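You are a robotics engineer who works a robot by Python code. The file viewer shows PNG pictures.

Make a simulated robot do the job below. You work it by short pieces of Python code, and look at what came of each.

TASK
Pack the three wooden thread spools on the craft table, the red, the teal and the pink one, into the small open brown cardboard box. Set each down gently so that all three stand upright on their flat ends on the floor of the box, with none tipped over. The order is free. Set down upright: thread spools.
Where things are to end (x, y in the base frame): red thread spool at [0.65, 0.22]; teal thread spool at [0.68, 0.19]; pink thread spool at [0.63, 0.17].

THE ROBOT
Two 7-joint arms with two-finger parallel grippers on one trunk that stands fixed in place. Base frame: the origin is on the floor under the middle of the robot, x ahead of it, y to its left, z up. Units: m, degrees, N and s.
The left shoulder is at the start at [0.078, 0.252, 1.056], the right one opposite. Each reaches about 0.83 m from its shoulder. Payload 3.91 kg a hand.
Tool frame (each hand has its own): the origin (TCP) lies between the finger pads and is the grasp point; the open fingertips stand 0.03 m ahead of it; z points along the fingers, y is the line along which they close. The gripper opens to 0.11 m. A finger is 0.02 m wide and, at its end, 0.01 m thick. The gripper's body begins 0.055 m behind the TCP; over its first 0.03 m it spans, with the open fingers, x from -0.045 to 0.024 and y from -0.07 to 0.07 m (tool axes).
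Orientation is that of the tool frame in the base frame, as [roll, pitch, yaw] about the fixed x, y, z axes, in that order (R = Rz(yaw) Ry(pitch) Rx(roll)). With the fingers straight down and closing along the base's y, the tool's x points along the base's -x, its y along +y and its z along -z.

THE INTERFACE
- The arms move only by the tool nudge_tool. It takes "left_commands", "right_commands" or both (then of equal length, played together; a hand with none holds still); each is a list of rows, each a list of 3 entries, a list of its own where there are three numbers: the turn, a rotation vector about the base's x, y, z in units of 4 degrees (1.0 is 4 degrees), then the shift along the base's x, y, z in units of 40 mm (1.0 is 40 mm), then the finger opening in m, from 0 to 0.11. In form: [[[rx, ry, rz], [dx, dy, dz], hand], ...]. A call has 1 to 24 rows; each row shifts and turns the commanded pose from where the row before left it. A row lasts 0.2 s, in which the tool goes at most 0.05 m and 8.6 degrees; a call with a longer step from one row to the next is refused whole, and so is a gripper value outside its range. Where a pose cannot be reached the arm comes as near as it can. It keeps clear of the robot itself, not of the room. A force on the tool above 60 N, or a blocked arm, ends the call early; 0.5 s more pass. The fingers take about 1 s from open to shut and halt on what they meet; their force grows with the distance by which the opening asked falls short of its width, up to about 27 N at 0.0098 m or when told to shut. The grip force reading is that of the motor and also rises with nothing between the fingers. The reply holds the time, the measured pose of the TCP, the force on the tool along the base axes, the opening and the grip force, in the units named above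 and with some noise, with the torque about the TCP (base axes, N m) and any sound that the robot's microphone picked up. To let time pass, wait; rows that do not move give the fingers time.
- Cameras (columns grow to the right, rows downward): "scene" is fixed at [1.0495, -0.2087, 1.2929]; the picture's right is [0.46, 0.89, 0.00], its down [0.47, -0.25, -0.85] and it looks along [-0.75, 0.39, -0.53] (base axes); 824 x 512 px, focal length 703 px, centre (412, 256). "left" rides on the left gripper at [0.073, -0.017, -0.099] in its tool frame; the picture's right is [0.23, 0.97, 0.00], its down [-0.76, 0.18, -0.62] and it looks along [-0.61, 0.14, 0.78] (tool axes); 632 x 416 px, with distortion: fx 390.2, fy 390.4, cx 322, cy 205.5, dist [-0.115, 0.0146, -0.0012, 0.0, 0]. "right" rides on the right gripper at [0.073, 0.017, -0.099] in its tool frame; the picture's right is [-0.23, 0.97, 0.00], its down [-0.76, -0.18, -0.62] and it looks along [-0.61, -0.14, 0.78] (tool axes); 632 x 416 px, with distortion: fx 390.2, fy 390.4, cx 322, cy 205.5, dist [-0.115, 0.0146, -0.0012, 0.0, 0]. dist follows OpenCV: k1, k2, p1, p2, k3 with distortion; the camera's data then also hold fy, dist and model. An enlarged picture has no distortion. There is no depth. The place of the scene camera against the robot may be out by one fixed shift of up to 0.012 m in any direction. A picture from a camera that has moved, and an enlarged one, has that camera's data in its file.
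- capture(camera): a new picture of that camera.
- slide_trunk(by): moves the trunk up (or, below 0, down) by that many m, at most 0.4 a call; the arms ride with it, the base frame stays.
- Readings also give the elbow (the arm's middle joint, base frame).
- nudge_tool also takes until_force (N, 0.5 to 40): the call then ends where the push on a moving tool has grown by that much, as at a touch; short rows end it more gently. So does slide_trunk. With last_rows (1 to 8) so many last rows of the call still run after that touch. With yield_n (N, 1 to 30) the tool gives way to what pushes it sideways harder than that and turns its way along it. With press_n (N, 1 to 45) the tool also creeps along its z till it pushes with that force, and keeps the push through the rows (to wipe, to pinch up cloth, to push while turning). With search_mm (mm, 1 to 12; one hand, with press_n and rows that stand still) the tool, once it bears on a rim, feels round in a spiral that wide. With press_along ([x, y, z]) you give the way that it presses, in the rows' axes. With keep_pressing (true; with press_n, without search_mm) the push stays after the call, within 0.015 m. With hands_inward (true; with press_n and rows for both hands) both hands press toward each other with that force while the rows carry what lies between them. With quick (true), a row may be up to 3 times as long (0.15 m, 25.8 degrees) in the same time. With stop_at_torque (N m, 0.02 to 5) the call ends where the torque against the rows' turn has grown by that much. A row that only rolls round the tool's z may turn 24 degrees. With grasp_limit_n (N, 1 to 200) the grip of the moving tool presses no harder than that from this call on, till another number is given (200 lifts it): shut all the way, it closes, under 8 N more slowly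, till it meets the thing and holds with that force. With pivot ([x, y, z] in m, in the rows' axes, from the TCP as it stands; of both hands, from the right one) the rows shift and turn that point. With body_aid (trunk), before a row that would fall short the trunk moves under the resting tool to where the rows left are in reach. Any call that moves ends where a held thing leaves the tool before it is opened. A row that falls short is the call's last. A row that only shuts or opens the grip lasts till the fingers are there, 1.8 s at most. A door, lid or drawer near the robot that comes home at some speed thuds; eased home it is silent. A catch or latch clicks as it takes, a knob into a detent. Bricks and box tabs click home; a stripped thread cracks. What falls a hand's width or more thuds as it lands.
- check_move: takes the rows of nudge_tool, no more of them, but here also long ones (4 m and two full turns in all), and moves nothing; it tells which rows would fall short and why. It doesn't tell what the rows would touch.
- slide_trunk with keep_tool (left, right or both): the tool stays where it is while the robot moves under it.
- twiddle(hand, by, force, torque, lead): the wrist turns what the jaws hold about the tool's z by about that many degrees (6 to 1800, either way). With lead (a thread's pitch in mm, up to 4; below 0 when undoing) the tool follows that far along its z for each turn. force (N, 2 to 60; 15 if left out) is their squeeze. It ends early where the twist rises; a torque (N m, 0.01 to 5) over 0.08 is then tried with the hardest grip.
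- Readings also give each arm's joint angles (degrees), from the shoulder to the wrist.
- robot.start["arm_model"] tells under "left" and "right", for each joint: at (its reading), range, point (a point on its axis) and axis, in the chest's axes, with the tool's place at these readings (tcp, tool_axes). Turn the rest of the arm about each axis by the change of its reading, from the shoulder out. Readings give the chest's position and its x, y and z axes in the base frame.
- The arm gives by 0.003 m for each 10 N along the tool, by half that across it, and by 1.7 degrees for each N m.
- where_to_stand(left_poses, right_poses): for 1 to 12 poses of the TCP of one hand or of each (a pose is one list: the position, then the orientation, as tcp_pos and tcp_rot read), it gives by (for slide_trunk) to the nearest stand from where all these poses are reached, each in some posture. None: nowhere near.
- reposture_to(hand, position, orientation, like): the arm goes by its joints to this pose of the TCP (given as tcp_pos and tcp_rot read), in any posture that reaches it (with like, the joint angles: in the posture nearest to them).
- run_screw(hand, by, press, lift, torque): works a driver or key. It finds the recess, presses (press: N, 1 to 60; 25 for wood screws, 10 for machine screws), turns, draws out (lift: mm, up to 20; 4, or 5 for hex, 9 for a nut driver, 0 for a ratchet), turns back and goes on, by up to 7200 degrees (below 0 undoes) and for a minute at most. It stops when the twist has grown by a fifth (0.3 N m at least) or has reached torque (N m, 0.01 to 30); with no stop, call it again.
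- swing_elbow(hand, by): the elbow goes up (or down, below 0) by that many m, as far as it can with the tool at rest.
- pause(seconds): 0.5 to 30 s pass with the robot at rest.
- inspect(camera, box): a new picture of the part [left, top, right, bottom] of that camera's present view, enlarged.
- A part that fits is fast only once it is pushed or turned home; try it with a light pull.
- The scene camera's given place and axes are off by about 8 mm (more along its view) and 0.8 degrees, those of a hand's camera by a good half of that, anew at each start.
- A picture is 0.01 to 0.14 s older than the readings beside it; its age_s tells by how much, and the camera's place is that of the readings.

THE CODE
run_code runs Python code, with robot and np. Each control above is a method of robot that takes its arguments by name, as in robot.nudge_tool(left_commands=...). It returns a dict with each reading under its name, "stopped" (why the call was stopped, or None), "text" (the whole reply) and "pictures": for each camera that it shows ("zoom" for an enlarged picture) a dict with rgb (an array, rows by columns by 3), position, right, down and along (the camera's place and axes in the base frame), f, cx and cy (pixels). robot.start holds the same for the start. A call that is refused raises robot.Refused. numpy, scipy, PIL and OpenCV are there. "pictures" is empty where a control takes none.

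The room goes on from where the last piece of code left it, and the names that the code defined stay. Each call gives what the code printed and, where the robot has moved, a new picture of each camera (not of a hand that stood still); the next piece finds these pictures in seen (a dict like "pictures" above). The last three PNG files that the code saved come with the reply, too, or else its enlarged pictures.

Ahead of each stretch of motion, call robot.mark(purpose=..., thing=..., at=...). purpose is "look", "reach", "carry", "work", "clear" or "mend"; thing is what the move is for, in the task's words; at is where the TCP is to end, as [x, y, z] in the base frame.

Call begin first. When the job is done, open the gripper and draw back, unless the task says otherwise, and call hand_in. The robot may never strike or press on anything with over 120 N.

Request:
begin()

```text
The code runs in /workdir/runs/start0.
time_s: 0.0
left_tcp_pos: [0.4488, 0.327, 0.9973]
left_tcp_rot: [-179.9, -0.1, -180.0]
left_wrist_force: [0.0, 0.2, -0.9]
left_moment: [0.01, -0.01, 0.02]
left_finger_gap: 0.1101
left_finger_force: 0.1
left_joint angles: [117.1, 61.4, -58.7, 113.8, -81.3, 115.2, -126.4]
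left_elbow: [0.2624, 0.5347, 1.0509]
right_tcp_pos: [0.5208, -0.1388, 1.0638]
right_tcp_rot: [179.9, -0.1, 180.0]
right_wrist_force: [0.1, 0.2, -0.1]
right_moment: [0.0, -0.01, 0.01]
right_finger_gap: 0.1099
right_finger_force: 0.1
right_joint angles: [132.5, 27.1, -69.2, 89.1, -80.8, 115.2, -114.3]
right_elbow: [0.3804, -0.3797, 1.1211]
trunk travel left (down, up): [-0.318, 0.196]
chest position: [0.0605, -0.0005, 1.0656]
chest axes: [[0.842, 0.0, -0.5395], [0.0, 1.0, 0.0], [0.5395, 0.0, 0.842]]
at 0 s; pictures: scene, right, left
```

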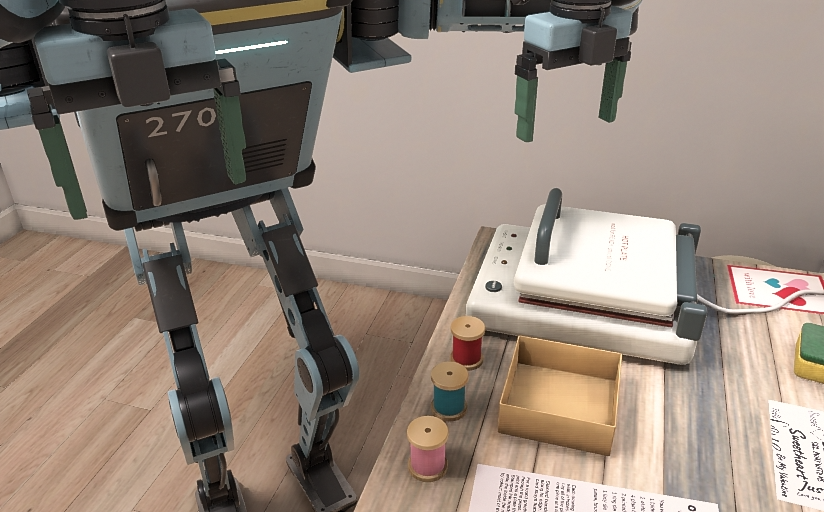

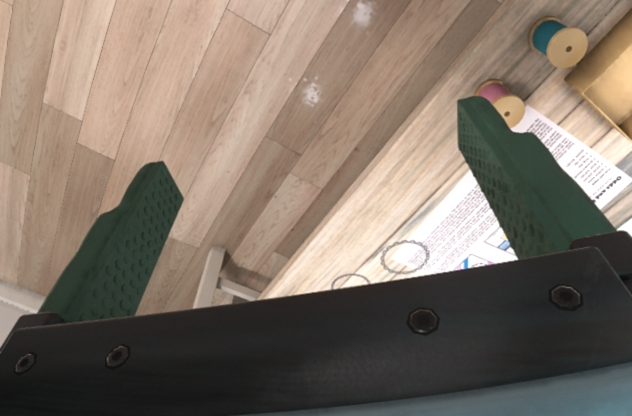

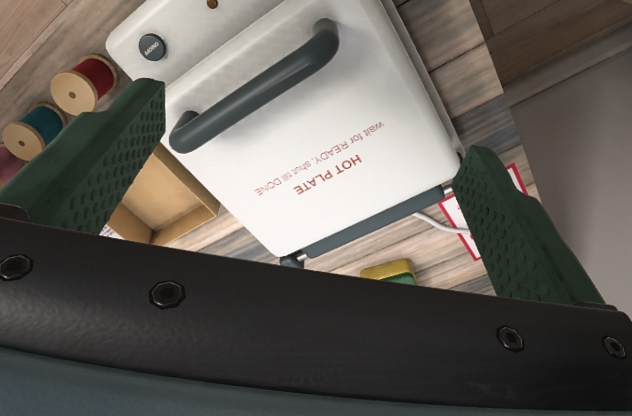

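```python
import numpy as np, cv2
from PIL import Image
S=robot.start
print(S.keys())
for k,p in S['pictures'].items():
    print(k,{a:(b if a!='rgb' else b.shape) for a,b in p.items()})
print(S['arm_model'])
z1=robot.inspect(camera='scene',box=[390,300,650,490])['pictures']['zoom']
print({a:(b if a!='rgb' else b.shape) for a,b in z1.items()})
z2=robot.inspect(camera='left',box=[0,30,240,260])['pictures']['zoom']
z3=robot.inspect(camera='right',box=[440,0,632,160])['pictures']['zoom']
for z in (z2,z3): print({a:(b if a!='rgb' else b.shape) for a,b in z.items()})
```

```text
dict_keys(['stopped', 'text', 'time_s', 'left_tcp_pos', 'left_tcp_rot', 'left_wrist_force', 'left_moment', 'left_finger_gap', 'left_finger_force', 'left_joint angles', 'left_elbow', 'right_tcp_pos', 'right_tcp_rot', 'right_wrist_force', 'right_moment', 'right_finger_gap', 'right_finger_force', 'right_joint angles', 'right_elbow', 'trunk travel left (down, up)', 'chest position', 'chest axes', 'pictures', 'arm_model'])
scene {'position': array([ 1.0495, -0.2087,  1.2929]), 'right': array([0.4647, 0.8855, 0.    ]), 'down': array([ 0.4724, -0.2479, -0.8458]), 'along': array([-0.7489,  0.3931, -0.5335]), 'f': 703.4, 'cx': 412.0, 'cy': 256.0, 'age_s': 0.07, 'rgb': (512, 824, 3)}
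right {'position': array([ 0.447 , -0.1219,  1.1626]), 'right': array([2.272e-01, 9.739e-01, 3.000e-04]), 'down': array([ 0.7605, -0.1777,  0.6245]), 'along': array([ 0.6082, -0.1417, -0.781 ]), 'f': 390.2, 'cx': 322.0, 'cy': 205.5, 'fy': 390.4, 'dist': array([-0.115 ,  0.0146, -0.0012,  0.    ,  0.    ]), 'model': 'radial', 'age_s': 0.041, 'rgb': (416, 632, 3)}
left {'position': array([0.3748, 0.3104, 1.0973]), 'right': array([-2.268e-01,  9.739e-01,  3.000e-04]), 'down': array([0.7606, 0.1769, 0.6247]), 'along': array([ 0.6083,  0.142 , -0.7809]), 'f': 390.2, 'cx': 322.0, 'cy': 205.5, 'fy': 390.4, 'dist': array([-0.115 ,  0.0146, -0.0012,  0.    ,  0.    ]), 'model': 'radial', 'age_s': 0.049, 'rgb': (416, 632, 3)}
{'left': {'at': [117.09, 61.38, -58.69, 113.77, -81.33, 115.16, -126.41], 'range': [[-66.0, 170.0], [-23.0, 147.0], [-147.0, 147.0], [2.0, 144.0], [-164.0, 164.0], [-115.0, 115.0], [-172.0, 172.0]], 'point': [[0.02, 0.182, 0.0], [0.02, 0.252, 0.0], [0.0626, 0.3396, 0.0218], [0.1749, 0.5319, 0.0967], [0.2137, 0.4794, 0.1761], [0.2602, 0.3273, 0.3115], [0.2899, 0.3273, 0.2652]], 'axis': [[0.0, -1.0, 0.0], [-0.4553, 0.0, 0.8903], [-0.4265, -0.8778, -0.2181], [0.7952, -0.2489, -0.5529], [-0.2226, 0.7283, -0.6481], [0.6774, 0.5936, 0.4344], [-0.5399, 0.0002, 0.8417]], 'slides': [False, False, False, False, False, False, False], 'tcp': [0.3628, 0.3272, 0.1516], 'tool_axes': [[-0.8417, -0.0002, -0.5399], [-0.0001, 1.0, -0.0002], [0.5399, -0.0002, -0.8417]]}, 'right': {'at': [132.5, 27.09, -69.18, 89.08, -80.8, 115.16, -114.35], 'range': [[-66.0, 170.0], [-23.0, 147.0], [-147.0, 147.0], [2.0, 144.0], [-164.0, 164.0], [-115.0, 115.0], [-172.0, 172.0]], 'point': [[0.02, -0.182, 0.0], [0.02, -0.252, 0.0], [0.0855, -0.2975, 0.06], [0.2407, -0.3786, 0.2167], [0.2686, -0.3116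, 0.2894], [0.2862, -0.1393, 0.4062], [0.3159, -0.1393, 0.3599]], 'axis': [[0.0, -1.0, 0.0], [0.6756, 0.0, -0.7373], [0.6564, -0.4554, 0.6015], [-0.7508, -0.3164, 0.5798], [0.0843, 0.8247, 0.5592], [-0.7667, 0.4122, -0.4922], [0.5402, -0.0002, -0.8416]], 'slides': [False, False, False, False, False, False, False], 'tcp': [0.3889, -0.1393, 0.2463], 'tool_axes': [[-0.8416, -0.0001, -0.5402], [0.0, 1.0, -0.0002], [0.5402, -0.0002, -0.8416]]}}
{'position': array([ 1.0495, -0.2087,  1.2929]), 'right': array([0.4647, 0.8855, 0.    ]), 'down': array([ 0.4724, -0.2479, -0.8458]), 'along': array([-0.7489,  0.3931, -0.5335]), 'f': 1895.4, 'cx': 121.0, 'cy': -118.6, 'age_s': 0.07, 'rgb': (512, 824, 3)}
{'position': array([0.3748, 0.3104, 1.0973]), 'right': array([-2.268e-01,  9.739e-01,  3.000e-04]), 'down': array([0.7606, 0.1769, 0.6247]), 'along': array([ 0.6083,  0.142 , -0.7809]), 'f': 632.1, 'cx': 600.9, 'cy': 317.6, 'age_s': 0.049, 'rgb': (415, 632, 3)}
{'position': array([ 0.447 , -0.1219,  1.1626]), 'right': array([2.272e-01, 9.739e-01, 3.000e-04]), 'down': array([ 0.7605, -0.1777,  0.6245]), 'along': array([ 0.6082, -0.1417, -0.781 ]), 'f': 877.6, 'cx': -202.6, 'cy': 518.3, 'age_s': 0.041, 'rgb': (415, 632, 3)}
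at 0 s; pictures: 002_zoom.png, 003_zoom.png, 004_zoom.png
```

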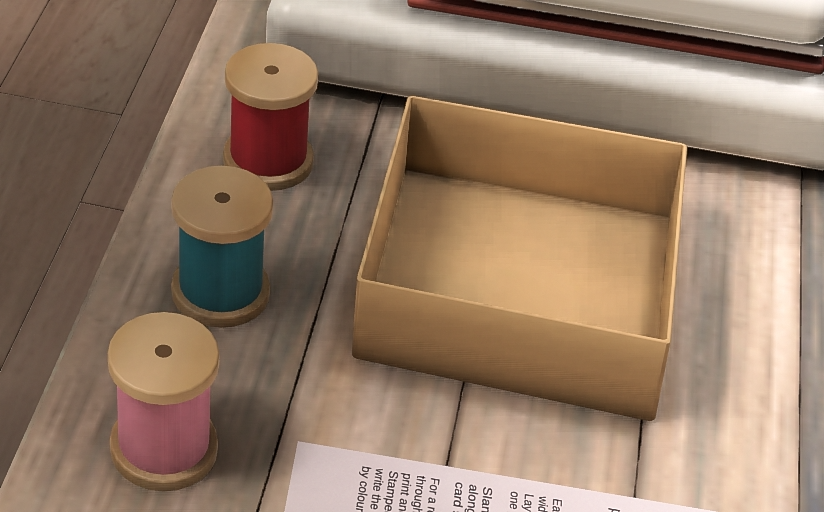

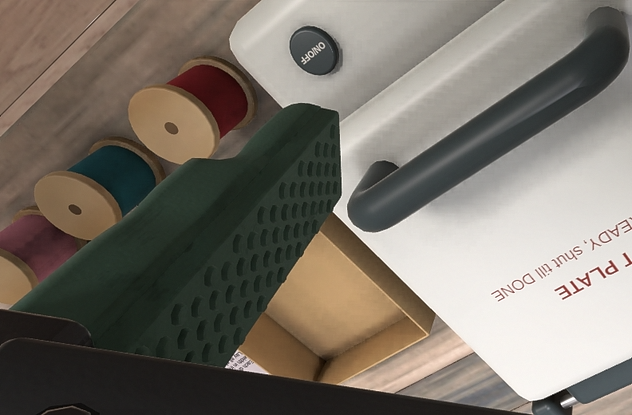

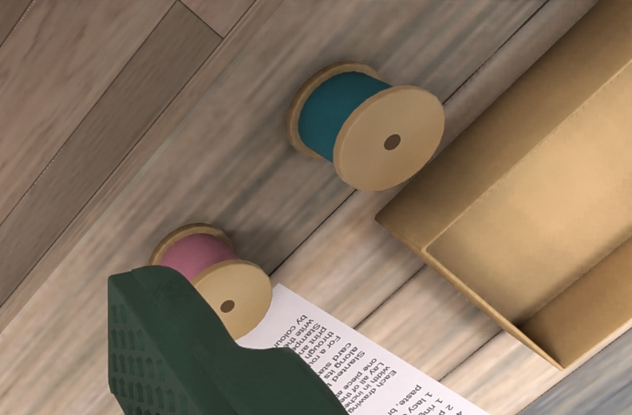

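```python
def ray(p,u,v):
    if 'dist' in p and p.get('dist') is not None:
        K=np.array([[p['f'],0,p['cx']],[0,p.get('fy',p['f']),p['cy']],[0,0,1]])
        x,y=cv2.undistortPointsIter(np.array([[[u,v]]],float),K,np.array(p['dist']),None,None,(3,100,1e-9))[0,0]
    else:
        x=(u-p['cx'])/p['f'];y=(v-p['cy'])/p['f']
    d=p['along']+x*p['right']+y*p['down']
    return np.array(p['position']),d/np.linalg.norm(d)
def tri(obs):
    A=np.zeros((3,3));b=np.zeros(3);rs=[ray(*o) for o in obs]
    for o,d in rs:
        M=np.eye(3)-np.outer(d,d);A+=M;b+=M@o
    X=np.linalg.solve(A,b)
    return X,[float(np.linalg.norm(np.cross(X-o,d))) for o,d in rs]
def onz(p,u,v,z):
    o,d=ray(p,u,v);return o+d*(z-o[2])/d[2]
def proj(p,X):
    X=np.atleast_2d(X)-p['position']
    c=np.stack([X@p['right'],X@p['down'],X@p['along']],1)
    if p.get('dist') is not None:
        K=np.array([[p['f'],0,p['cx']],[0,p.get('fy',p['f']),p['cy']],[0,0,1]])
        return cv2.projectPoints(c,np.zeros(3),np.zeros(3),K,np.array(p['dist']))[0][:,0]
    return np.stack([p['cx']+p['f']*c[:,0]/c[:,2],p['cy']+p['f']*c[:,1]/c[:,2]],1)
np.set_printoptions(precision=4,suppress=True)
print('red',tri([(z1,271.5,70),(z2,171.5,128)]))
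print('teal',tri([(z1,222,197.5),(z2,75,210),(z3,392,142)]))
print('teal LR',tri([(z2,75,210),(z3,392,142)]))
print('teal SR',tri([(z1,222,197.5),(z3,392,142)]))
print('teal SL',tri([(z1,222,197.5),(z2,75,210)]))
print('pink',tri([(z1,163,351),(z3,227,306)]))
print('D',tri([(z1,358,278),(z3,425,250)]))
print('C',tri([(z1,670,342),(z3,562,371)]))
print('Db',tri([(z1,353,357),(z3,376,218)]))
print('B',tri([(z1,686,145),(z2,431,335)]))
za=robot.inspect(camera='scene',box=[395,305,535,430])['pictures']['zoom']
zb=robot.inspect(camera='scene',box=[440,170,740,380])['pictures']['zoom']
zc=robot.inspect(camera='scene',box=[480,0,680,160])['pictures']['zoom']
```

```text
red (array([0.5316, 0.1372, 0.8094]), [0.0035489451025878345, 0.0035489451025877044])
teal (array([0.5916, 0.0789, 0.8094]), [0.004388948532172072, 0.004102871902240082, 0.0022862230224335684])
teal LR (array([0.5951, 0.0804, 0.8052]), [0.0004937437828345182, 0.0004937437828345254])
teal SR (array([0.5916, 0.0748, 0.8145]), [0.0005083045535231444, 0.0005083045535231548])
teal SL (array([0.5896, 0.0801, 0.8091]), [0.003913360700028687, 0.003913360700028509])
pink (array([0.6477, 0.0191, 0.8129]), [0.0007859507025136385, 0.0007859507025136891])
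D (array([0.6441, 0.101 , 0.8065]), [0.00025518510057642995, 0.0002551851005764214])
C (array([0.7212, 0.1773, 0.8059]), [0.0018783413437563911, 0.0018783413437562593])
Db (array([0.645 , 0.1012, 0.767 ]), [0.00010768212939642061, 0.00010768212939635893])
B (array([0.6394, 0.2639, 0.8019]), [0.002810316598750149, 0.0028103165987502132])
at 0 s; pictures: 005_zoom.png, 006_zoom.png, 007_zoom.png
```

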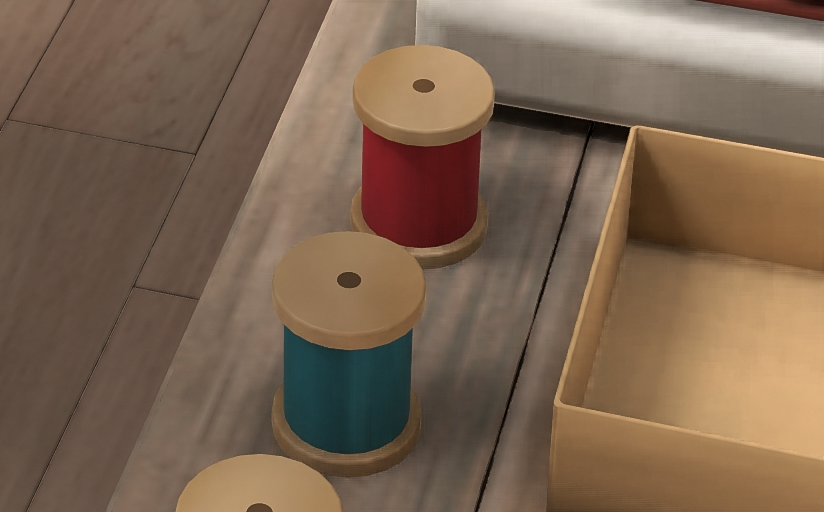

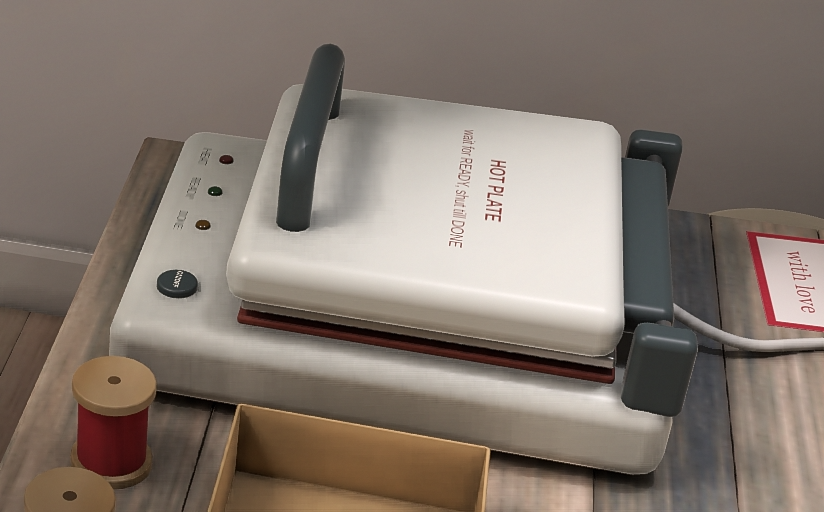

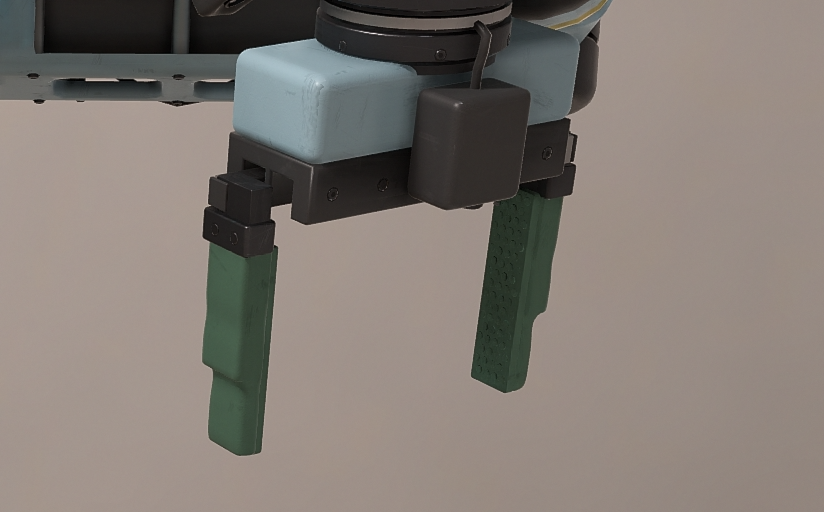

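```python
for n,(u,v) in dict(A=(409,97),B=(686,145),C=(670,342),D=(358,278)).items():
    print(n,onz(z1,u,v,0.805))
for n,(u,v) in dict(Ain=(406,171),Cb=(657,419),Db=(353,357)).items():
    print(n,[onz(z1,u,v,zz) for zz in (0.76,0.765,0.77)])
# spool size
X=onz(za,349,280,0.811);d=(X-za['position'])@za['along'];print(X,'flange dia',(426-273)/za['f']*d,'core',(412-284)/za['f']*(d+0.012))
for h in (0.04,0.045,0.05,0.055):
    print(h,proj(za,X-[0,0,h]))
print('button',tri([(zb,177,282),(z2,314,49)]))
L0=S['pictures']['left'];R0=S['pictures']['right'];S0=S['pictures']['scene']
print('handle foot near',tri([(zb,293,222),(z2,383,178)]))
print('handle foot far',tri([(zb,328,112),(L0,325,32)]))
print('handle top near',tri([(zb,298,150),(z2,362,215)]))
print('lid corner hinge near',tri([(zb,612,335),(L0,279,256)]))
print('H',tri([(zb,500,163),(L0,358,158)]))
# finger check
from scipy.spatial.transform import Rotation as Rot
def TR(r): return Rot.from_euler('xyz',r,degrees=True).as_matrix()
for h in ('left','right'):
    P=np.array(S[h+'_tcp_pos']);R=TR(S[h+'_tcp_rot'])
    pts=np.array([P+R@np.array([x,y,0.03]) for y in (-0.055,0.055) for x in (-0.01,0.01)])
    print(h,proj(zc if h=='left' else S0,pts),proj(S['pictures'][h],pts))
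```

```text
A [0.5656 0.1783 0.805 ]
B [0.6414 0.2578 0.805 ]
C [0.7197 0.1804 0.805 ]
D [0.643  0.1017 0.805 ]
Ain [array([0.5615, 0.184 , 0.76  ]), array([0.5661, 0.1803, 0.765 ]), array([0.5707, 0.1766, 0.77  ])]
Cb [array([0.7164, 0.1863, 0.76  ]), array([0.7195, 0.1825, 0.765 ]), array([0.7226, 0.1788, 0.77  ])]
Db [array([0.6397, 0.1052, 0.76  ]), array([0.6435, 0.1023, 0.765 ]), array([0.6474, 0.0993, 0.77  ])]
[0.5886 0.0764 0.811 ] flange dia 0.03793658891491129 core 0.032270966595260825
0.04 [[344.7548 398.5521]]
0.045 [[344.2134 412.8882]]
0.05 [[343.6759 427.1211]]
0.055 [[343.1422 441.252 ]]
button (array([0.4793, 0.2051, 0.8104]), [0.003077356271638487, 0.0030773562716384082])
handle foot near (array([0.5114, 0.2463, 0.8522]), [0.0026328772352010774, 0.002632877235201059])
handle foot far (array([0.4336, 0.325 , 0.8537]), [0.001520108665509956, 0.0015201086655099343])
handle top near (array([0.5073, 0.2481, 0.8893]), [0.0029533432371424513, 0.00295334323714235])
lid corner hinge near (array([0.6384, 0.3283, 0.842 ]), [0.003719481823823028, 0.0037194818238231245])
H (array([0.515 , 0.3695, 0.8531]), [0.0010476650373091154, 0.0010476650373091396])
left [[296.8236 475.5992]
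 [263.6068 455.8537]
 [533.6545 421.2403]
 [498.0017 403.4281]] [[174.9018 142.6366]
 [175.394   94.5043]
 [441.9267 194.1327]
 [462.4294 154.5551]]
right [[111.15   217.0141]
 [107.4305 205.9055]
 [252.6797 186.4248]
 [245.648  176.902 ]] [[200.4325 195.7933]
 [179.6487 156.0854]
 [469.1215 143.8715]
 [468.6165  95.4775]]
at 0 s; pictures: none, as the robot has not moved
```

```python
def zoom(cam,box): return robot.inspect(camera=cam,box=box)['pictures']['zoom']
lf1=zoom('left',[100,60,220,140]);lf2=zoom('left',[410,125,530,205])
rf1=zoom('right',[110,140,230,220]);rf2=zoom('right',[410,80,530,160])
sl=zoom('scene',[500,80,640,160]);sr=zoom('scene',[50,110,270,240])
Image.fromarray(np.vstack([np.hstack([lf1['rgb'],lf2['rgb']]),np.hstack([rf1['rgb'],rf2['rgb']])])).save('f.png')
Image.fromarray(sl['rgb']).save('sl.png');Image.fromarray(sr['rgb']).save('sr.png')
print(lf1['rgb'].shape)
```

```text
(415, 632, 3)
at 0 s; pictures: f.png, sl.png, sr.png
```

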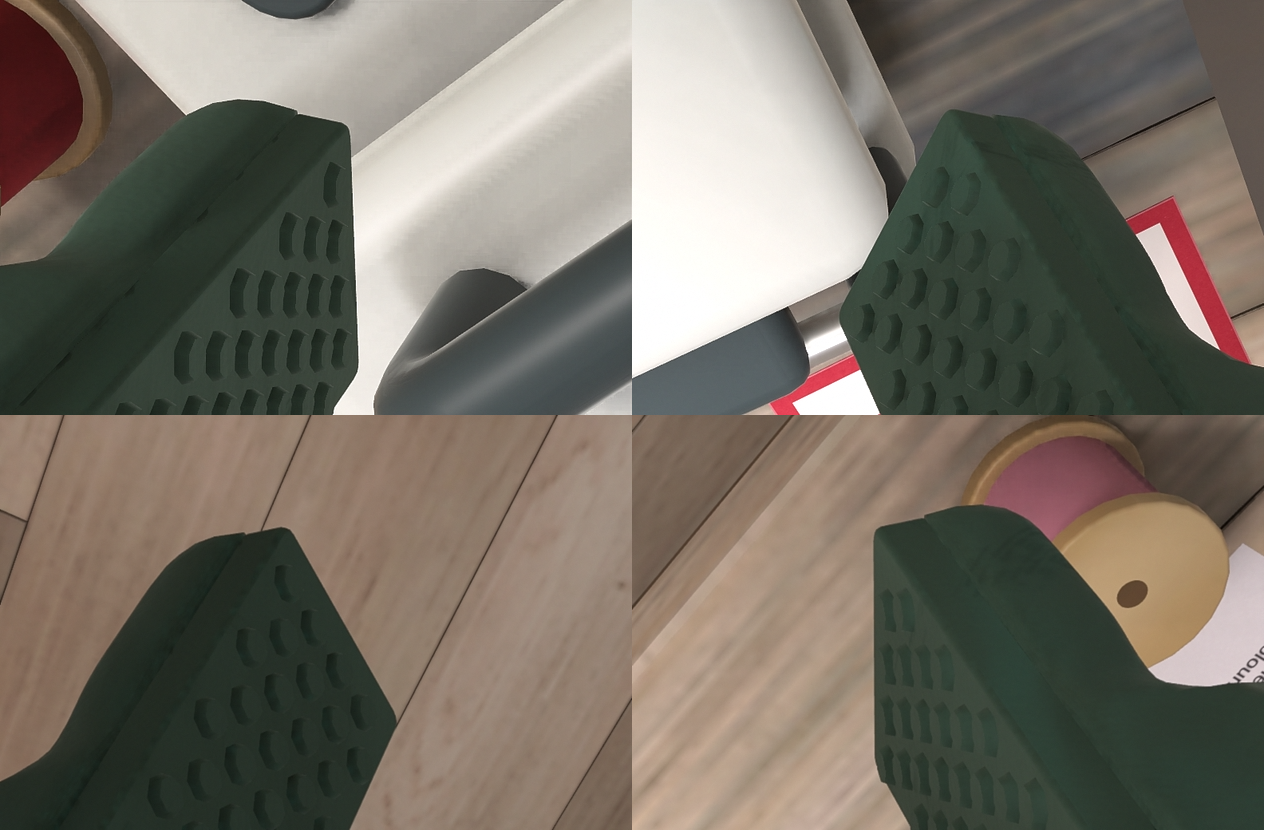

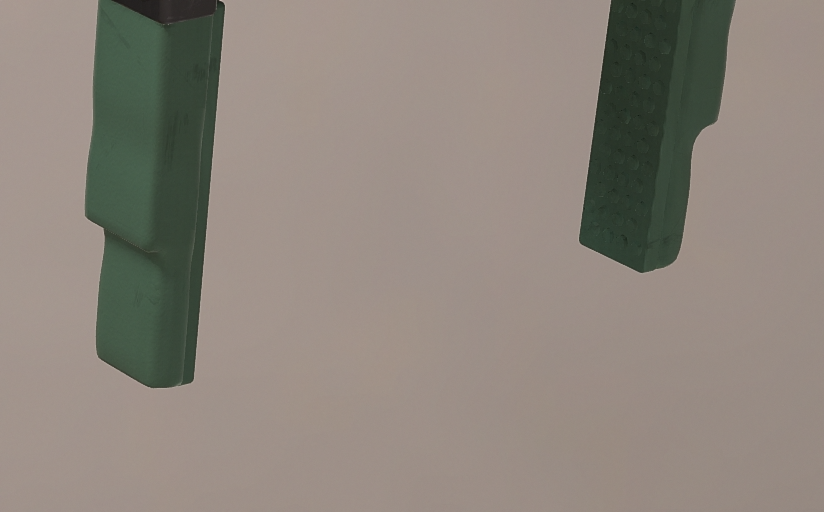

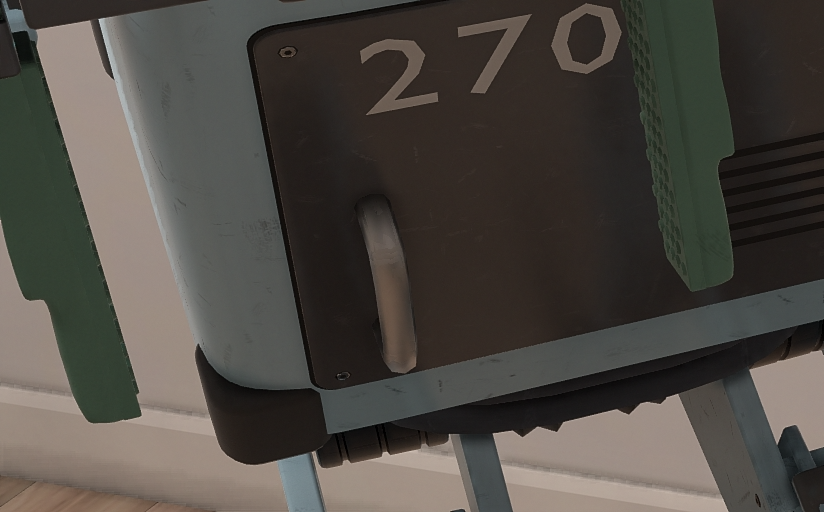

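```python
from scipy.optimize import least_squares
pose0={h:(np.array(S[h+'_tcp_pos']),TR(S[h+'_tcp_rot'])) for h in ('left','right')}
def corr(p,c):
    q=dict(p);B=np.stack([p['right'],p['down'],p['along']],1)
    q['position']=p['position']+B@c[:3];B2=B@Rot.from_rotvec(c[3:]).as_matrix()
    q['right'],q['down'],q['along']=B2.T;return q
fobs=[('l',lf1,'left',1,-1,350,124),('l',lf1,'left',-1,-1,359,372),('l',lf2,'left',1,1,315,108),('l',lf2,'left',-1,1,206,318),
('r',rf1,'right',1,-1,288,111),('r',rf1,'right',-1,-1,398,304),('r',rf2,'right',1,1,242,112),('r',rf2,'right',-1,1,243,353),
('s',sl,'left',-1,-1,194,382),('s',sl,'left',-1,1,643,274),('s',sl,'left',1,1,578,243),('s',sr,'right',-1,-1,142,418),('s',sr,'right',-1,1,692,293),('s',sr,'right',1,1,667,256)]
pobs=dict(red=[('s',z1,271.5,70),('l',z2,171.5,128)],teal=[('s',z1,222,197.5),('l',z2,75,210),('r',z3,392,142)],
pink=[('s',z1,163,351),('r',z3,227,306),('r',rf2,500,179)],D=[('s',z1,358,278),('r',z3,425,250)],C=[('s',z1,670,342),('r',z3,562,371)],
Db=[('s',z1,353,357),('r',z3,376,218)],B=[('s',z1,686,145),('l',z2,431,335)],button=[('s',zb,177,281),('l',z2,313,50)],H=[('s',zb,500,163),('l',L0,358,158)])
def BA(verbose=True):
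    names=list(pobs);X0=[tri([o[1:] for o in pobs[n]])[0] for n in names]
    def un(x): return dict(s=x[:6],l=x[6:12],r=x[12:18]),x[18:21],x[21:].reshape(-1,3)
    def err(p,X,u,v):
        o,d=ray(p,u,v);e=(X-o)-d*((X-o)@d);return np.array([e@p['right'],e@p['down'],e@p['along']])
    def res(x):
        c,(w,g,t),X=un(x);r=[]
        for k,p,h,a,b,u,v in fobs:
            P,R=pose0[h];r+=list(err(corr(p,c[k]),P+R@np.array([a*w,b*g,t]),u,v)/0.0006)
        for n,Xi in zip(names,X):
            for k,p,u,v in pobs[n]: r+=list(err(corr(p,c[k]),Xi,u,v)/0.0006)
        r+=list(c['s'][:3]/0.008)+list(c['s'][3:]/0.01)
        for k in 'lr': r+=list(c[k][:3]/0.004)+list(c[k][3:]/0.006)
        r+=[(w-0.01)/0.001,(g-0.055)/0.001,(t-0.03)/0.002]
        return np.array(r)
    s=least_squares(res,np.r_[np.zeros(18),0.01,0.055,0.03,np.ravel(X0)],x_scale=0.01)
    c,f,X=un(s.x);sd=np.sqrt(np.diag(np.linalg.inv(s.jac.T@s.jac)))
    if verbose:
        print('cost',s.cost,'max',abs(s.fun).max(),c,f)
        for n,Xi,e in zip(names,X,sd[21:].reshape(-1,3)):print(n,Xi,e)
    return c,dict(zip(names,X))
cc,PT=BA()
zs=corr(z1,cc['s']);zr=np.mean([PT[k][2] for k in 'BCD'])
box={n:onz(zs,u,v,zr) for n,(u,v) in dict(A=(409,97),B=(686,145),C=(670,342),D=(358,278)).items()}
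print(box,np.mean(list(box.values()),0))
```

```text
cost 11.62286363410469 max 1.7642768426743507 {'s': array([ 0.0141, -0.0037,  0.0078, -0.0094, -0.0027,  0.0135]), 'l': array([ 0.0006,  0.0035,  0.0062,  0.0001, -0.0058,  0.0066]), 'r': array([ 0.0047, -0.0013,  0.0001, -0.0022,  0.0054, -0.0028])} [0.0098 0.0558 0.029 ]
red [0.5376 0.1416 0.8082] [0.001  0.0009 0.0019]
teal [0.5941 0.0851 0.8086] [0.001 0.001 0.002]
pink [0.6505 0.0283 0.8089] [0.0011 0.0009 0.0021]
D [0.6469 0.1109 0.8012] [0.0012 0.0012 0.0022]
C [0.7243 0.1873 0.8006] [0.0013 0.0016 0.0023]
Db [0.6476 0.1108 0.7615] [0.0013 0.0013 0.0023]
B [0.647  0.2653 0.7996] [0.001  0.0011 0.002 ]
button [0.4868 0.2087 0.8088] [0.0009 0.0008 0.0019]
H [0.5246 0.3723 0.8474] [0.0008 0.0008 0.0019]
{'A': array([0.5712, 0.1865, 0.8004]), 'B': array([0.6476, 0.2641, 0.8004]), 'C': array([0.724 , 0.1881, 0.8004]), 'D': array([0.6465, 0.111 , 0.8004])} [0.6473 0.1874 0.8004]
at 0 s; pictures: none, as the robot has not moved
```

```python
U=np.array([1,1,0])/2**.5;V=np.array([1,-1,0])/2**.5
BC=np.array([0.6473,0.1874,0])
place=dict(red=BC+0.018*U-0.023*V,teal=BC+0.018*U+0.023*V,pink=BC-0.0245*U)
def at(p,z): return np.array([p[0],p[1],z])
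def chk(ways):
    P=np.array(S['left_tcp_pos']);y=0;rows=[]
    for p,yy in ways:
        rows.append([[0,0,(yy-y)/4],list((p-P)/0.04),0.06]);P=p;y=yy
    r=robot.check_move(left_commands=rows);print(r['text']);return r
for ys in ((-45,-45,-45,-45,0,45),(135,135,135,135,90,45)):
    w=[]
    for i,k in enumerate(('red','teal','pink')):
        a,b=ys[2*i],ys[2*i+1]
        w+=[(at(PT[k],0.885),a),(at(PT[k],0.82),a),(at(PT[k],0.885),a),(at(place[k],0.885),b),(at(place[k],0.822),b),(at(place[k],0.865),b)]
    r=chk(w)
print(r.keys())
```

```text
left hand would fall short: row 4, 5, 6, 7, 10, 11, 12, 13 (row 4: joint 7 at its end (1 is at the shoulder); short by 0.068 m and 0.0 degrees; another posture of the arm reaches the last pose; with body_aid the robot looks for a place from which the rows are in reach)
every row is in reach
dict_keys(['stopped', 'text', 'every row is in reach', 'pictures'])
at 0 s; pictures: scene
```

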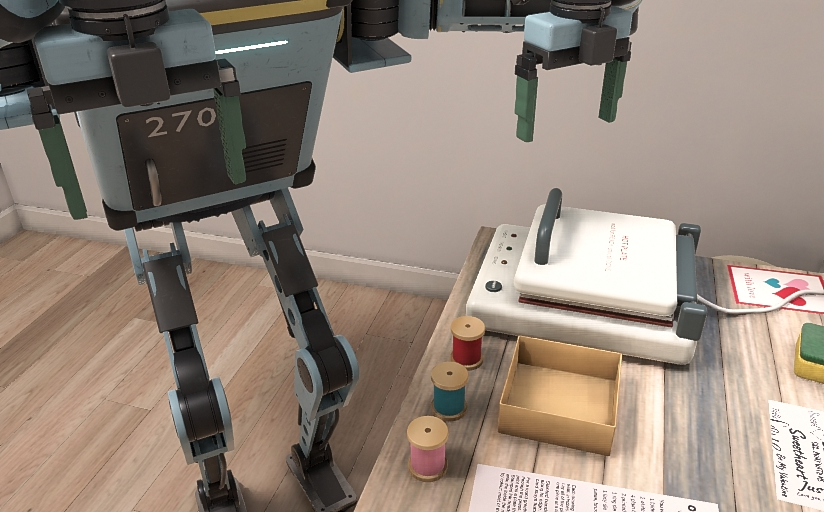

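```python
from scipy.special import comb
last=S
def Ryaw(y): return Rot.from_euler('z',y,degrees=True)*Rot.from_euler('xyz',[180,0,180],degrees=True)
def bez(C,n=400):
    C=np.array(C);t=np.linspace(0,1,n)[:,None];m=len(C)-1
    return sum(comb(m,i)*t**i*(1-t)**(m-i)*C[i] for i in range(m+1))
def ease(n,a=0.25):
    t=(np.arange(n)+.5)/n;v=np.minimum(1,np.minimum(t,1-t)/a);return np.r_[0,np.cumsum(v)/v.sum()]
def mkrows(ctrl,yaw,g0,g1,n,a=0.25):
    P=np.array(last['left_tcp_pos']);R=Rot.from_euler('xyz',last['left_tcp_rot'],degrees=True)
    path=bez([P]+list(ctrl));s=np.r_[0,np.cumsum(np.linalg.norm(np.diff(path,axis=0),axis=1))];e=ease(n,a)
    pts=np.stack([np.interp(e*s[-1],s,path[:,i]) for i in range(3)],1)
    rv=np.degrees((Ryaw(yaw)*R.inv()).as_rotvec()) if yaw is not None else np.zeros(3)
    rows=[[(rv*(e[i+1]-e[i])/4).tolist(),((pts[i+1]-pts[i])/0.04).tolist(),float(g0+(g1-g0)*min(1,(i+1)/max(1,n//2)))] for i in range(n)]
    return rows,pts
def go(rows,**k):
    global last
    last=robot.nudge_tool(left_commands=rows,**k)
    print({a:last[a] for a in ('stopped','time_s','left_tcp_pos','left_tcp_rot','left_wrist_force','left_finger_gap','left_finger_force')})
    for l in last['text'].split('\n'):
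        if 'sound' in l or 'heard' in l: print(l)
    return last
T=at(PT['red'],0.88)
rows,pts=mkrows([np.array([0.51,0.2,0.995]),at(T,0.97),T],135,0.11,0.06,20,0.18)
c=robot.check_move(left_commands=rows);print(c['text']);print(pts)
if c.get('every row is in reach') is not None and 'short' not in c['text']:
    robot.mark(purpose='reach',thing='red thread spool',at=T.tolist())
    go(rows);print(last['text'])
```

```text
every row is in reach
[[0.4488 0.327  0.9973]
 [0.4498 0.3249 0.9973]
 [0.4528 0.3188 0.9971]
 [0.4577 0.3086 0.9968]
 [0.4646 0.2942 0.9961]
 [0.4717 0.2795 0.995 ]
 [0.4787 0.2648 0.9936]
 [0.4858 0.2501 0.9916]
 [0.4928 0.2355 0.989 ]
 [0.4997 0.2211 0.9855]
 [0.5065 0.2069 0.9809]
 [0.5131 0.1931 0.975 ]
 [0.5193 0.18   0.9673]
 [0.5249 0.1682 0.9575]
 [0.5297 0.1582 0.9454]
 [0.5333 0.1506 0.9314]
 [0.5357 0.1455 0.9161]
 [0.537  0.1427 0.9004]
 [0.5375 0.1418 0.8891]
 [0.5376 0.1416 0.8823]
 [0.5376 0.1416 0.88  ]]
{'stopped': None, 'time_s': 4.5, 'left_tcp_pos': [0.5361, 0.1428, 0.8797], 'left_tcp_rot': [179.8, 0.2, -45.1], 'left_wrist_force': [-0.6, 1.0, -0.5], 'left_finger_gap': 0.0597, 'left_finger_force': 0.1}
time_s: 4.5
left_tcp_pos: [0.5361, 0.1428, 0.8797]
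left_tcp_rot: [179.8, 0.2, -45.1]
left_wrist_force: [-0.6, 1.0, -0.5]
left_moment: [0.02, 0.04, 0.01]
left_finger_gap: 0.0597
left_finger_force: 0.1
left_joint angles: [124.6, 32.2, -90.0, 95.9, -88.1, 91.1, 18.7]
left_elbow: [0.3782, 0.403, 1.0672]
right_tcp_pos: [0.5208, -0.1388, 1.0639]
right_tcp_rot: [179.9, -0.1, 180.0]
right_wrist_force: [-0.5, -0.1, 0.2]
right_moment: [0.0, 0.01, -0.01]
right_finger_gap: 0.1099
right_finger_force: 0.1
right_joint angles: [132.4, 27.0, -68.8, 89.0, -80.9, 115.5, -114.3]
right_elbow: [0.3823, -0.3778, 1.118]
left joints allow a turn about the tool's z of: [190.0, -150.0]
trunk travel left (down, up): [-0.318, 0.196]
chest position: [0.0615, 0.0004, 1.0647]
chest axes: [[0.8416, 0.0, -0.5401], [0.0, 1.0, 0.0], [0.5401, 0.0, 0.8416]]
at 4 s; pictures: scene, left
```

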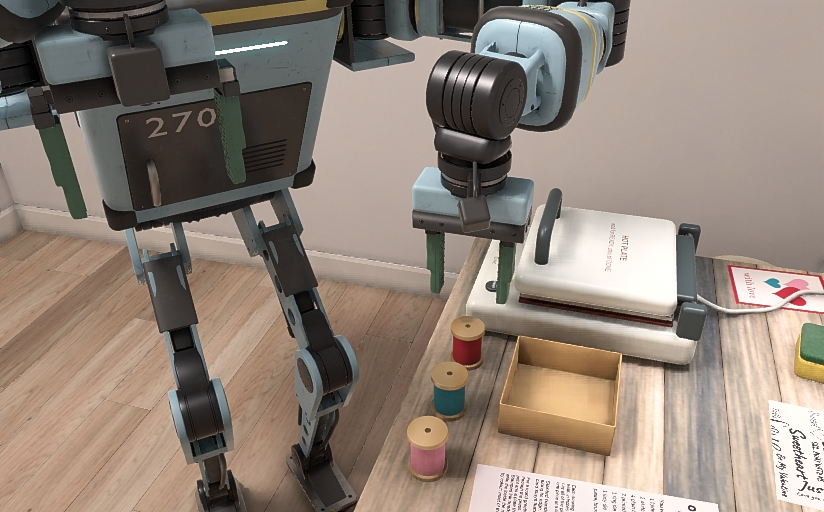

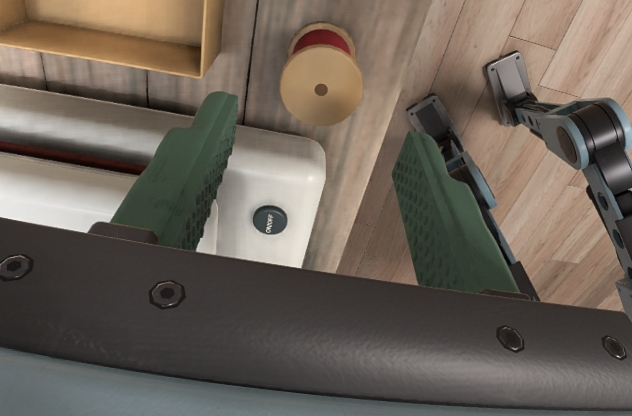

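```python
L1=seen['left']
z4=zoom('left',[170,0,390,145])
q=corr(z4,cc['l'])
img=z4['rgb'].copy()
def circ(c,r,z):
    t=np.linspace(0,2*np.pi,40);return np.stack([c[0]+r*np.cos(t),c[1]+r*np.sin(t),np.full(40,z)],1)
def dots(img,q,X,col=(0,255,0)):
    for u,v in proj(q,X): cv2.circle(img,(int(round(u)),int(round(v))),1,col,-1)
dots(img,q,circ(PT['red'],0.019,PT['red'][2]));dots(img,q,circ(PT['red'],0.019,0.761),(0,255,255));dots(img,q,[PT['red'],box['A']])
print(proj(q,[PT['red'],box['A']]),proj(corr(L1,cc['l']),PT['button']))
Image.fromarray(img).save('o.png')
```

```text
[[432.1638 274.4114]
 [102.5597 232.1587]] [[269.6763 225.4384]]
at 4 s; pictures: o.png
```

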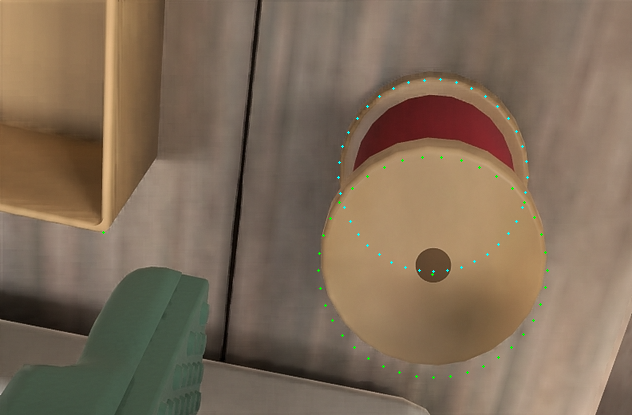

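```python
pobs['red'].append(('l',z4,433,265));pobs['A']=[('s',z1,409,97),('l',z4,108,229)];pobs['button'].append(('l',L1,269,221))
cc,PT=BA()
def getbox():
    zs=corr(z1,cc['s']);zr=np.mean([PT[k][2] for k in 'ABCD'])
    b={n:onz(zs,u,v,zr) for n,(u,v) in dict(A=(409,97),B=(686,145),C=(670,342),D=(358,278)).items()}
    print(b,np.mean(list(b.values()),0));return b
box=getbox()
```

```text
cost 14.74660236669611 max 1.871784999070982 {'s': array([ 0.015 , -0.0048,  0.0067, -0.0114, -0.0037,  0.0126]), 'l': array([ 0.0008,  0.0031,  0.0059, -0.0037, -0.007 ,  0.0043]), 'r': array([ 0.0048, -0.0019, -0.    , -0.0061,  0.005 , -0.001 ])} [0.0099 0.0559 0.0291]
red [0.5388 0.141  0.8087] [0.0006 0.0005 0.0019]
teal [0.5954 0.0847 0.8093] [0.0008 0.0007 0.0019]
pink [0.6517 0.0281 0.8095] [0.0009 0.0007 0.0021]
D [0.6482 0.1106 0.8018] [0.001  0.001  0.0021]
C [0.7256 0.1868 0.8016] [0.001  0.0013 0.0022]
Db [0.649  0.1105 0.7622] [0.001  0.001  0.0022]
B [0.6482 0.265  0.8003] [0.0008 0.0008 0.002 ]
button [0.4882 0.2081 0.8086] [0.0006 0.0005 0.0018]
H [0.5253 0.3721 0.8475] [0.0007 0.0007 0.0019]
A [0.5708 0.1868 0.7994] [0.0008 0.001  0.0022]
{'A': array([0.5722, 0.1862, 0.8008]), 'B': array([0.6485, 0.264 , 0.8008]), 'C': array([0.7248, 0.1882, 0.8008]), 'D': array([0.6475, 0.1109, 0.8008])} [0.6482 0.1873 0.8008]
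at 4 s; pictures: none, as the robot has not moved
```

```python
T=at(PT['red'],0.820)
robot.mark(purpose='reach',thing='red thread spool',at=T.tolist())
rows,_=mkrows([at(T,0.85),T],135,0.06,0.06,6,0.35)
rows.append([[0,0,0],[0,0,0],0.0])
go(rows,grasp_limit_n=15);
```

```text
{'stopped': None, 'time_s': 8.6, 'left_tcp_pos': [0.5402, 0.1396, 0.8211], 'left_tcp_rot': [-179.9, -0.1, -44.7], 'left_wrist_force': [0.2, 0.3, -0.3], 'left_finger_gap': 0.0001, 'left_finger_force': 21.8}
at 9 s; pictures: scene, left
```

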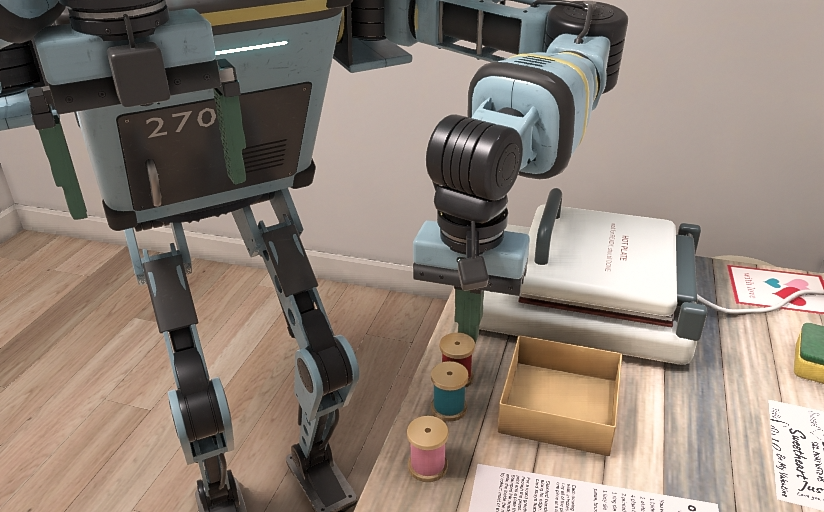

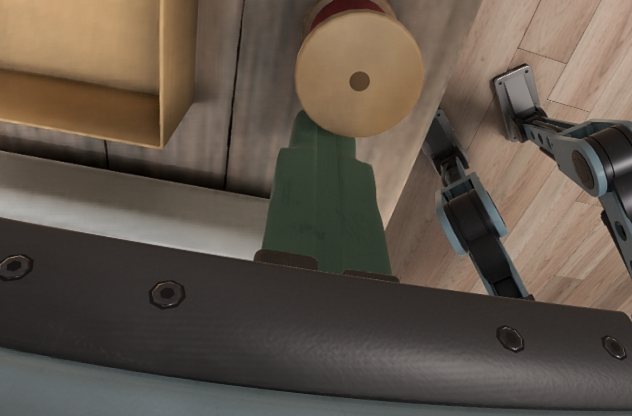

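```python
print(last['text'])
L2=seen['left']
z5=zoom('scene',[395,280,535,430]);z6=zoom('left',[230,0,470,200])
X,e=tri([(corr(seen['scene'],cc['s']),457,344),(corr(L2,cc['l']),359,81)]);print(X,e)
P=np.array(last['left_tcp_pos']);R=TR(last['left_tcp_rot'])
print('tool',R.T@(X-P))
tips=np.array([P+R@np.array([x,y,z]) for y in (-0.01,0,0.01) for x in (-0.01,0.01) for z in (0.029,0)])
for n,z,k in (('a',z5,'s'),('b',z6,'l')):
    img=z['rgb'].copy();q=corr(z,cc[k])
    dots(img,q,circ(PT['red'],0.019,PT['red'][2]));dots(img,q,tips,(255,255,0));dots(img,q,circ(X,0.019,X[2]),(0,255,255));dots(img,q,circ(X,0.019,0.761),(0,255,255));dots(img,q,[PT['teal']])
    Image.fromarray(img).save(n+'.png')
print(rows)
```

```text
time_s: 8.6
left_tcp_pos: [0.5402, 0.1396, 0.8211]
left_tcp_rot: [-179.9, -0.1, -44.7]
left_wrist_force: [0.2, 0.3, -0.3]
left_moment: [0.0, 0.01, 0.0]
left_finger_gap: 0.0001
left_finger_force: 21.8
left_joint angles: [119.1, 31.7, -92.4, 95.0, -93.6, 85.9, 18.8]
left_elbow: [0.3739, 0.3997, 1.0358]
right_tcp_pos: [0.5208, -0.1388, 1.0638]
right_tcp_rot: [179.9, -0.1, 180.0]
right_wrist_force: [-0.2, 0.8, 0.1]
right_moment: [-0.03, 0.0, 0.02]
right_finger_gap: 0.1099
right_finger_force: 0.1
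right_joint angles: [132.4, 27.0, -68.8, 89.0, -81.0, 115.4, -114.3]
right_elbow: [0.3823, -0.3778, 1.118]
left joints allow a turn about the tool's z of: [190.0, -150.0]
trunk travel left (down, up): [-0.318, 0.196]
chest position: [0.0615, 0.0004, 1.0646]
chest axes: [[0.8416, 0.0, -0.5401], [0.0, 1.0, 0.0], [0.5401, 0.0, 0.8416]]
[0.5575 0.1165 0.8067] [0.00039615663232339015, 0.00039615663232322226]
tool [0.0285 0.0042 0.0144]
[[[-3.762600290574891e-06, -0.004311621238243119, 0.001519066022433154], [0.008080144251043642, -0.005269094568430971, -0.09067531836869647], 0.06], [[-1.1287800871724673e-05, -0.012934863714729355, 0.004557198067299462], [0.021189771058813256, -0.013817934943162469, -0.2723846793639739], 0.06], [[-1.5802921220414542e-05, -0.018108809200621096, 0.006380077294219247], [0.02196690838567328, -0.014324709320037016, -0.38207450018208355], 0.06], [[-1.5802921220414542e-05, -0.018108809200621096, 0.006380077294219247], [0.012987065341274473, -0.008468917549428467, -0.3826595622032941], 0.06], [[-1.128780087172467e-05, -0.012934863714729352, 0.00455719806729946], [0.0037931685563763473, -0.002473540473606206, -0.2735194536401975], 0.06], [[-3.7626002905748946e-06, -0.004311621238243122, 0.0015190660224331553], [0.0002525299588745922, -0.00016467580198284426, -0.09118648624175663], 0.06], [[0, 0, 0], [0, 0, 0], 0.0]]
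at 9 s; pictures: a.png, b.png
```

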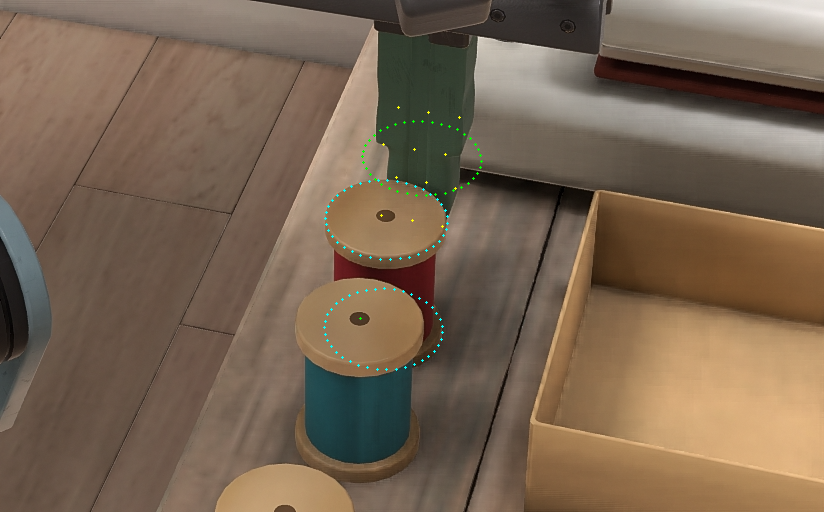

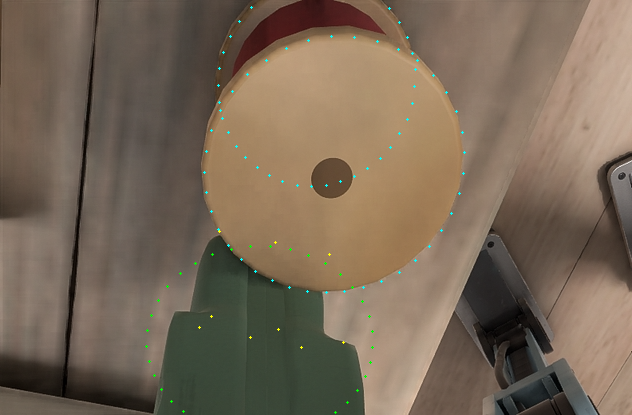

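```python
P2,R2=P.copy(),R.copy()
P1=np.array([0.5361,0.1428,0.8797]);R1=TR([179.8,0.2,-45.1])
def tips(P,R,g): return np.array([P+R@np.array([x,y,0.029]) for y in (-g/2-0.0008,g/2+0.0008) for x in (-0.01,0.01)])
img=cv2.resize(L1['rgb'],None,fx=2,fy=2,interpolation=cv2.INTER_CUBIC)
for u,v in proj(corr(L1,cc['l']),tips(P1,R1,0.0597)): cv2.circle(img,(int(2*u),int(2*v)),2,(255,255,0),-1)
Image.fromarray(img).save('a.png')
pobs['red2']=[('s',z5,385.5,215.5),('l',z6,332,178)]
pobs['A'].append(('l',L2,162,147))
cc,PT=BA()
print(R2.T@(PT['red2']-P2),R2.T@(PT['red']-P2))
z7=zoom('scene',[430,270,520,370]);Image.fromarray(z7['rgb']).save('b.png')
z8=zoom('left',[240,90,420,290]);Image.fromarray(z8['rgb']).save('c.png')
```

```text
cost 16.317899938927063 max 1.8039840081275182 {'s': array([ 0.0144, -0.0054,  0.007 , -0.0119, -0.0029,  0.0121]), 'l': array([ 0.0011,  0.003 ,  0.0061, -0.0042, -0.0083,  0.0038]), 'r': array([ 0.0047, -0.0019,  0.    , -0.0064,  0.0055, -0.0008])} [0.0098 0.0558 0.029 ]
red [0.5389 0.141  0.8089] [0.0006 0.0005 0.0019]
teal [0.5954 0.0847 0.8097] [0.0008 0.0007 0.0019]
pink [0.6517 0.0281 0.8098] [0.0009 0.0007 0.0021]
D [0.6482 0.1106 0.8022] [0.001  0.001  0.0021]
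C [0.7256 0.1868 0.802 ] [0.001  0.0013 0.0022]
Db [0.6491 0.1105 0.7626] [0.001  0.001  0.0022]
B [0.6482 0.265  0.8006] [0.0008 0.0008 0.0019]
button [0.4883 0.2081 0.8087] [0.0006 0.0005 0.0018]
H [0.5253 0.372  0.8477] [0.0007 0.0007 0.0018]
A [0.5713 0.1867 0.8003] [0.0007 0.0009 0.0021]
red2 [0.5581 0.1163 0.8087] [0.0011 0.0007 0.0023]
[0.0291 0.004  0.0124] [-0.0019 -0.      0.0122]
at 9 s; pictures: a.png, b.png, c.png
```

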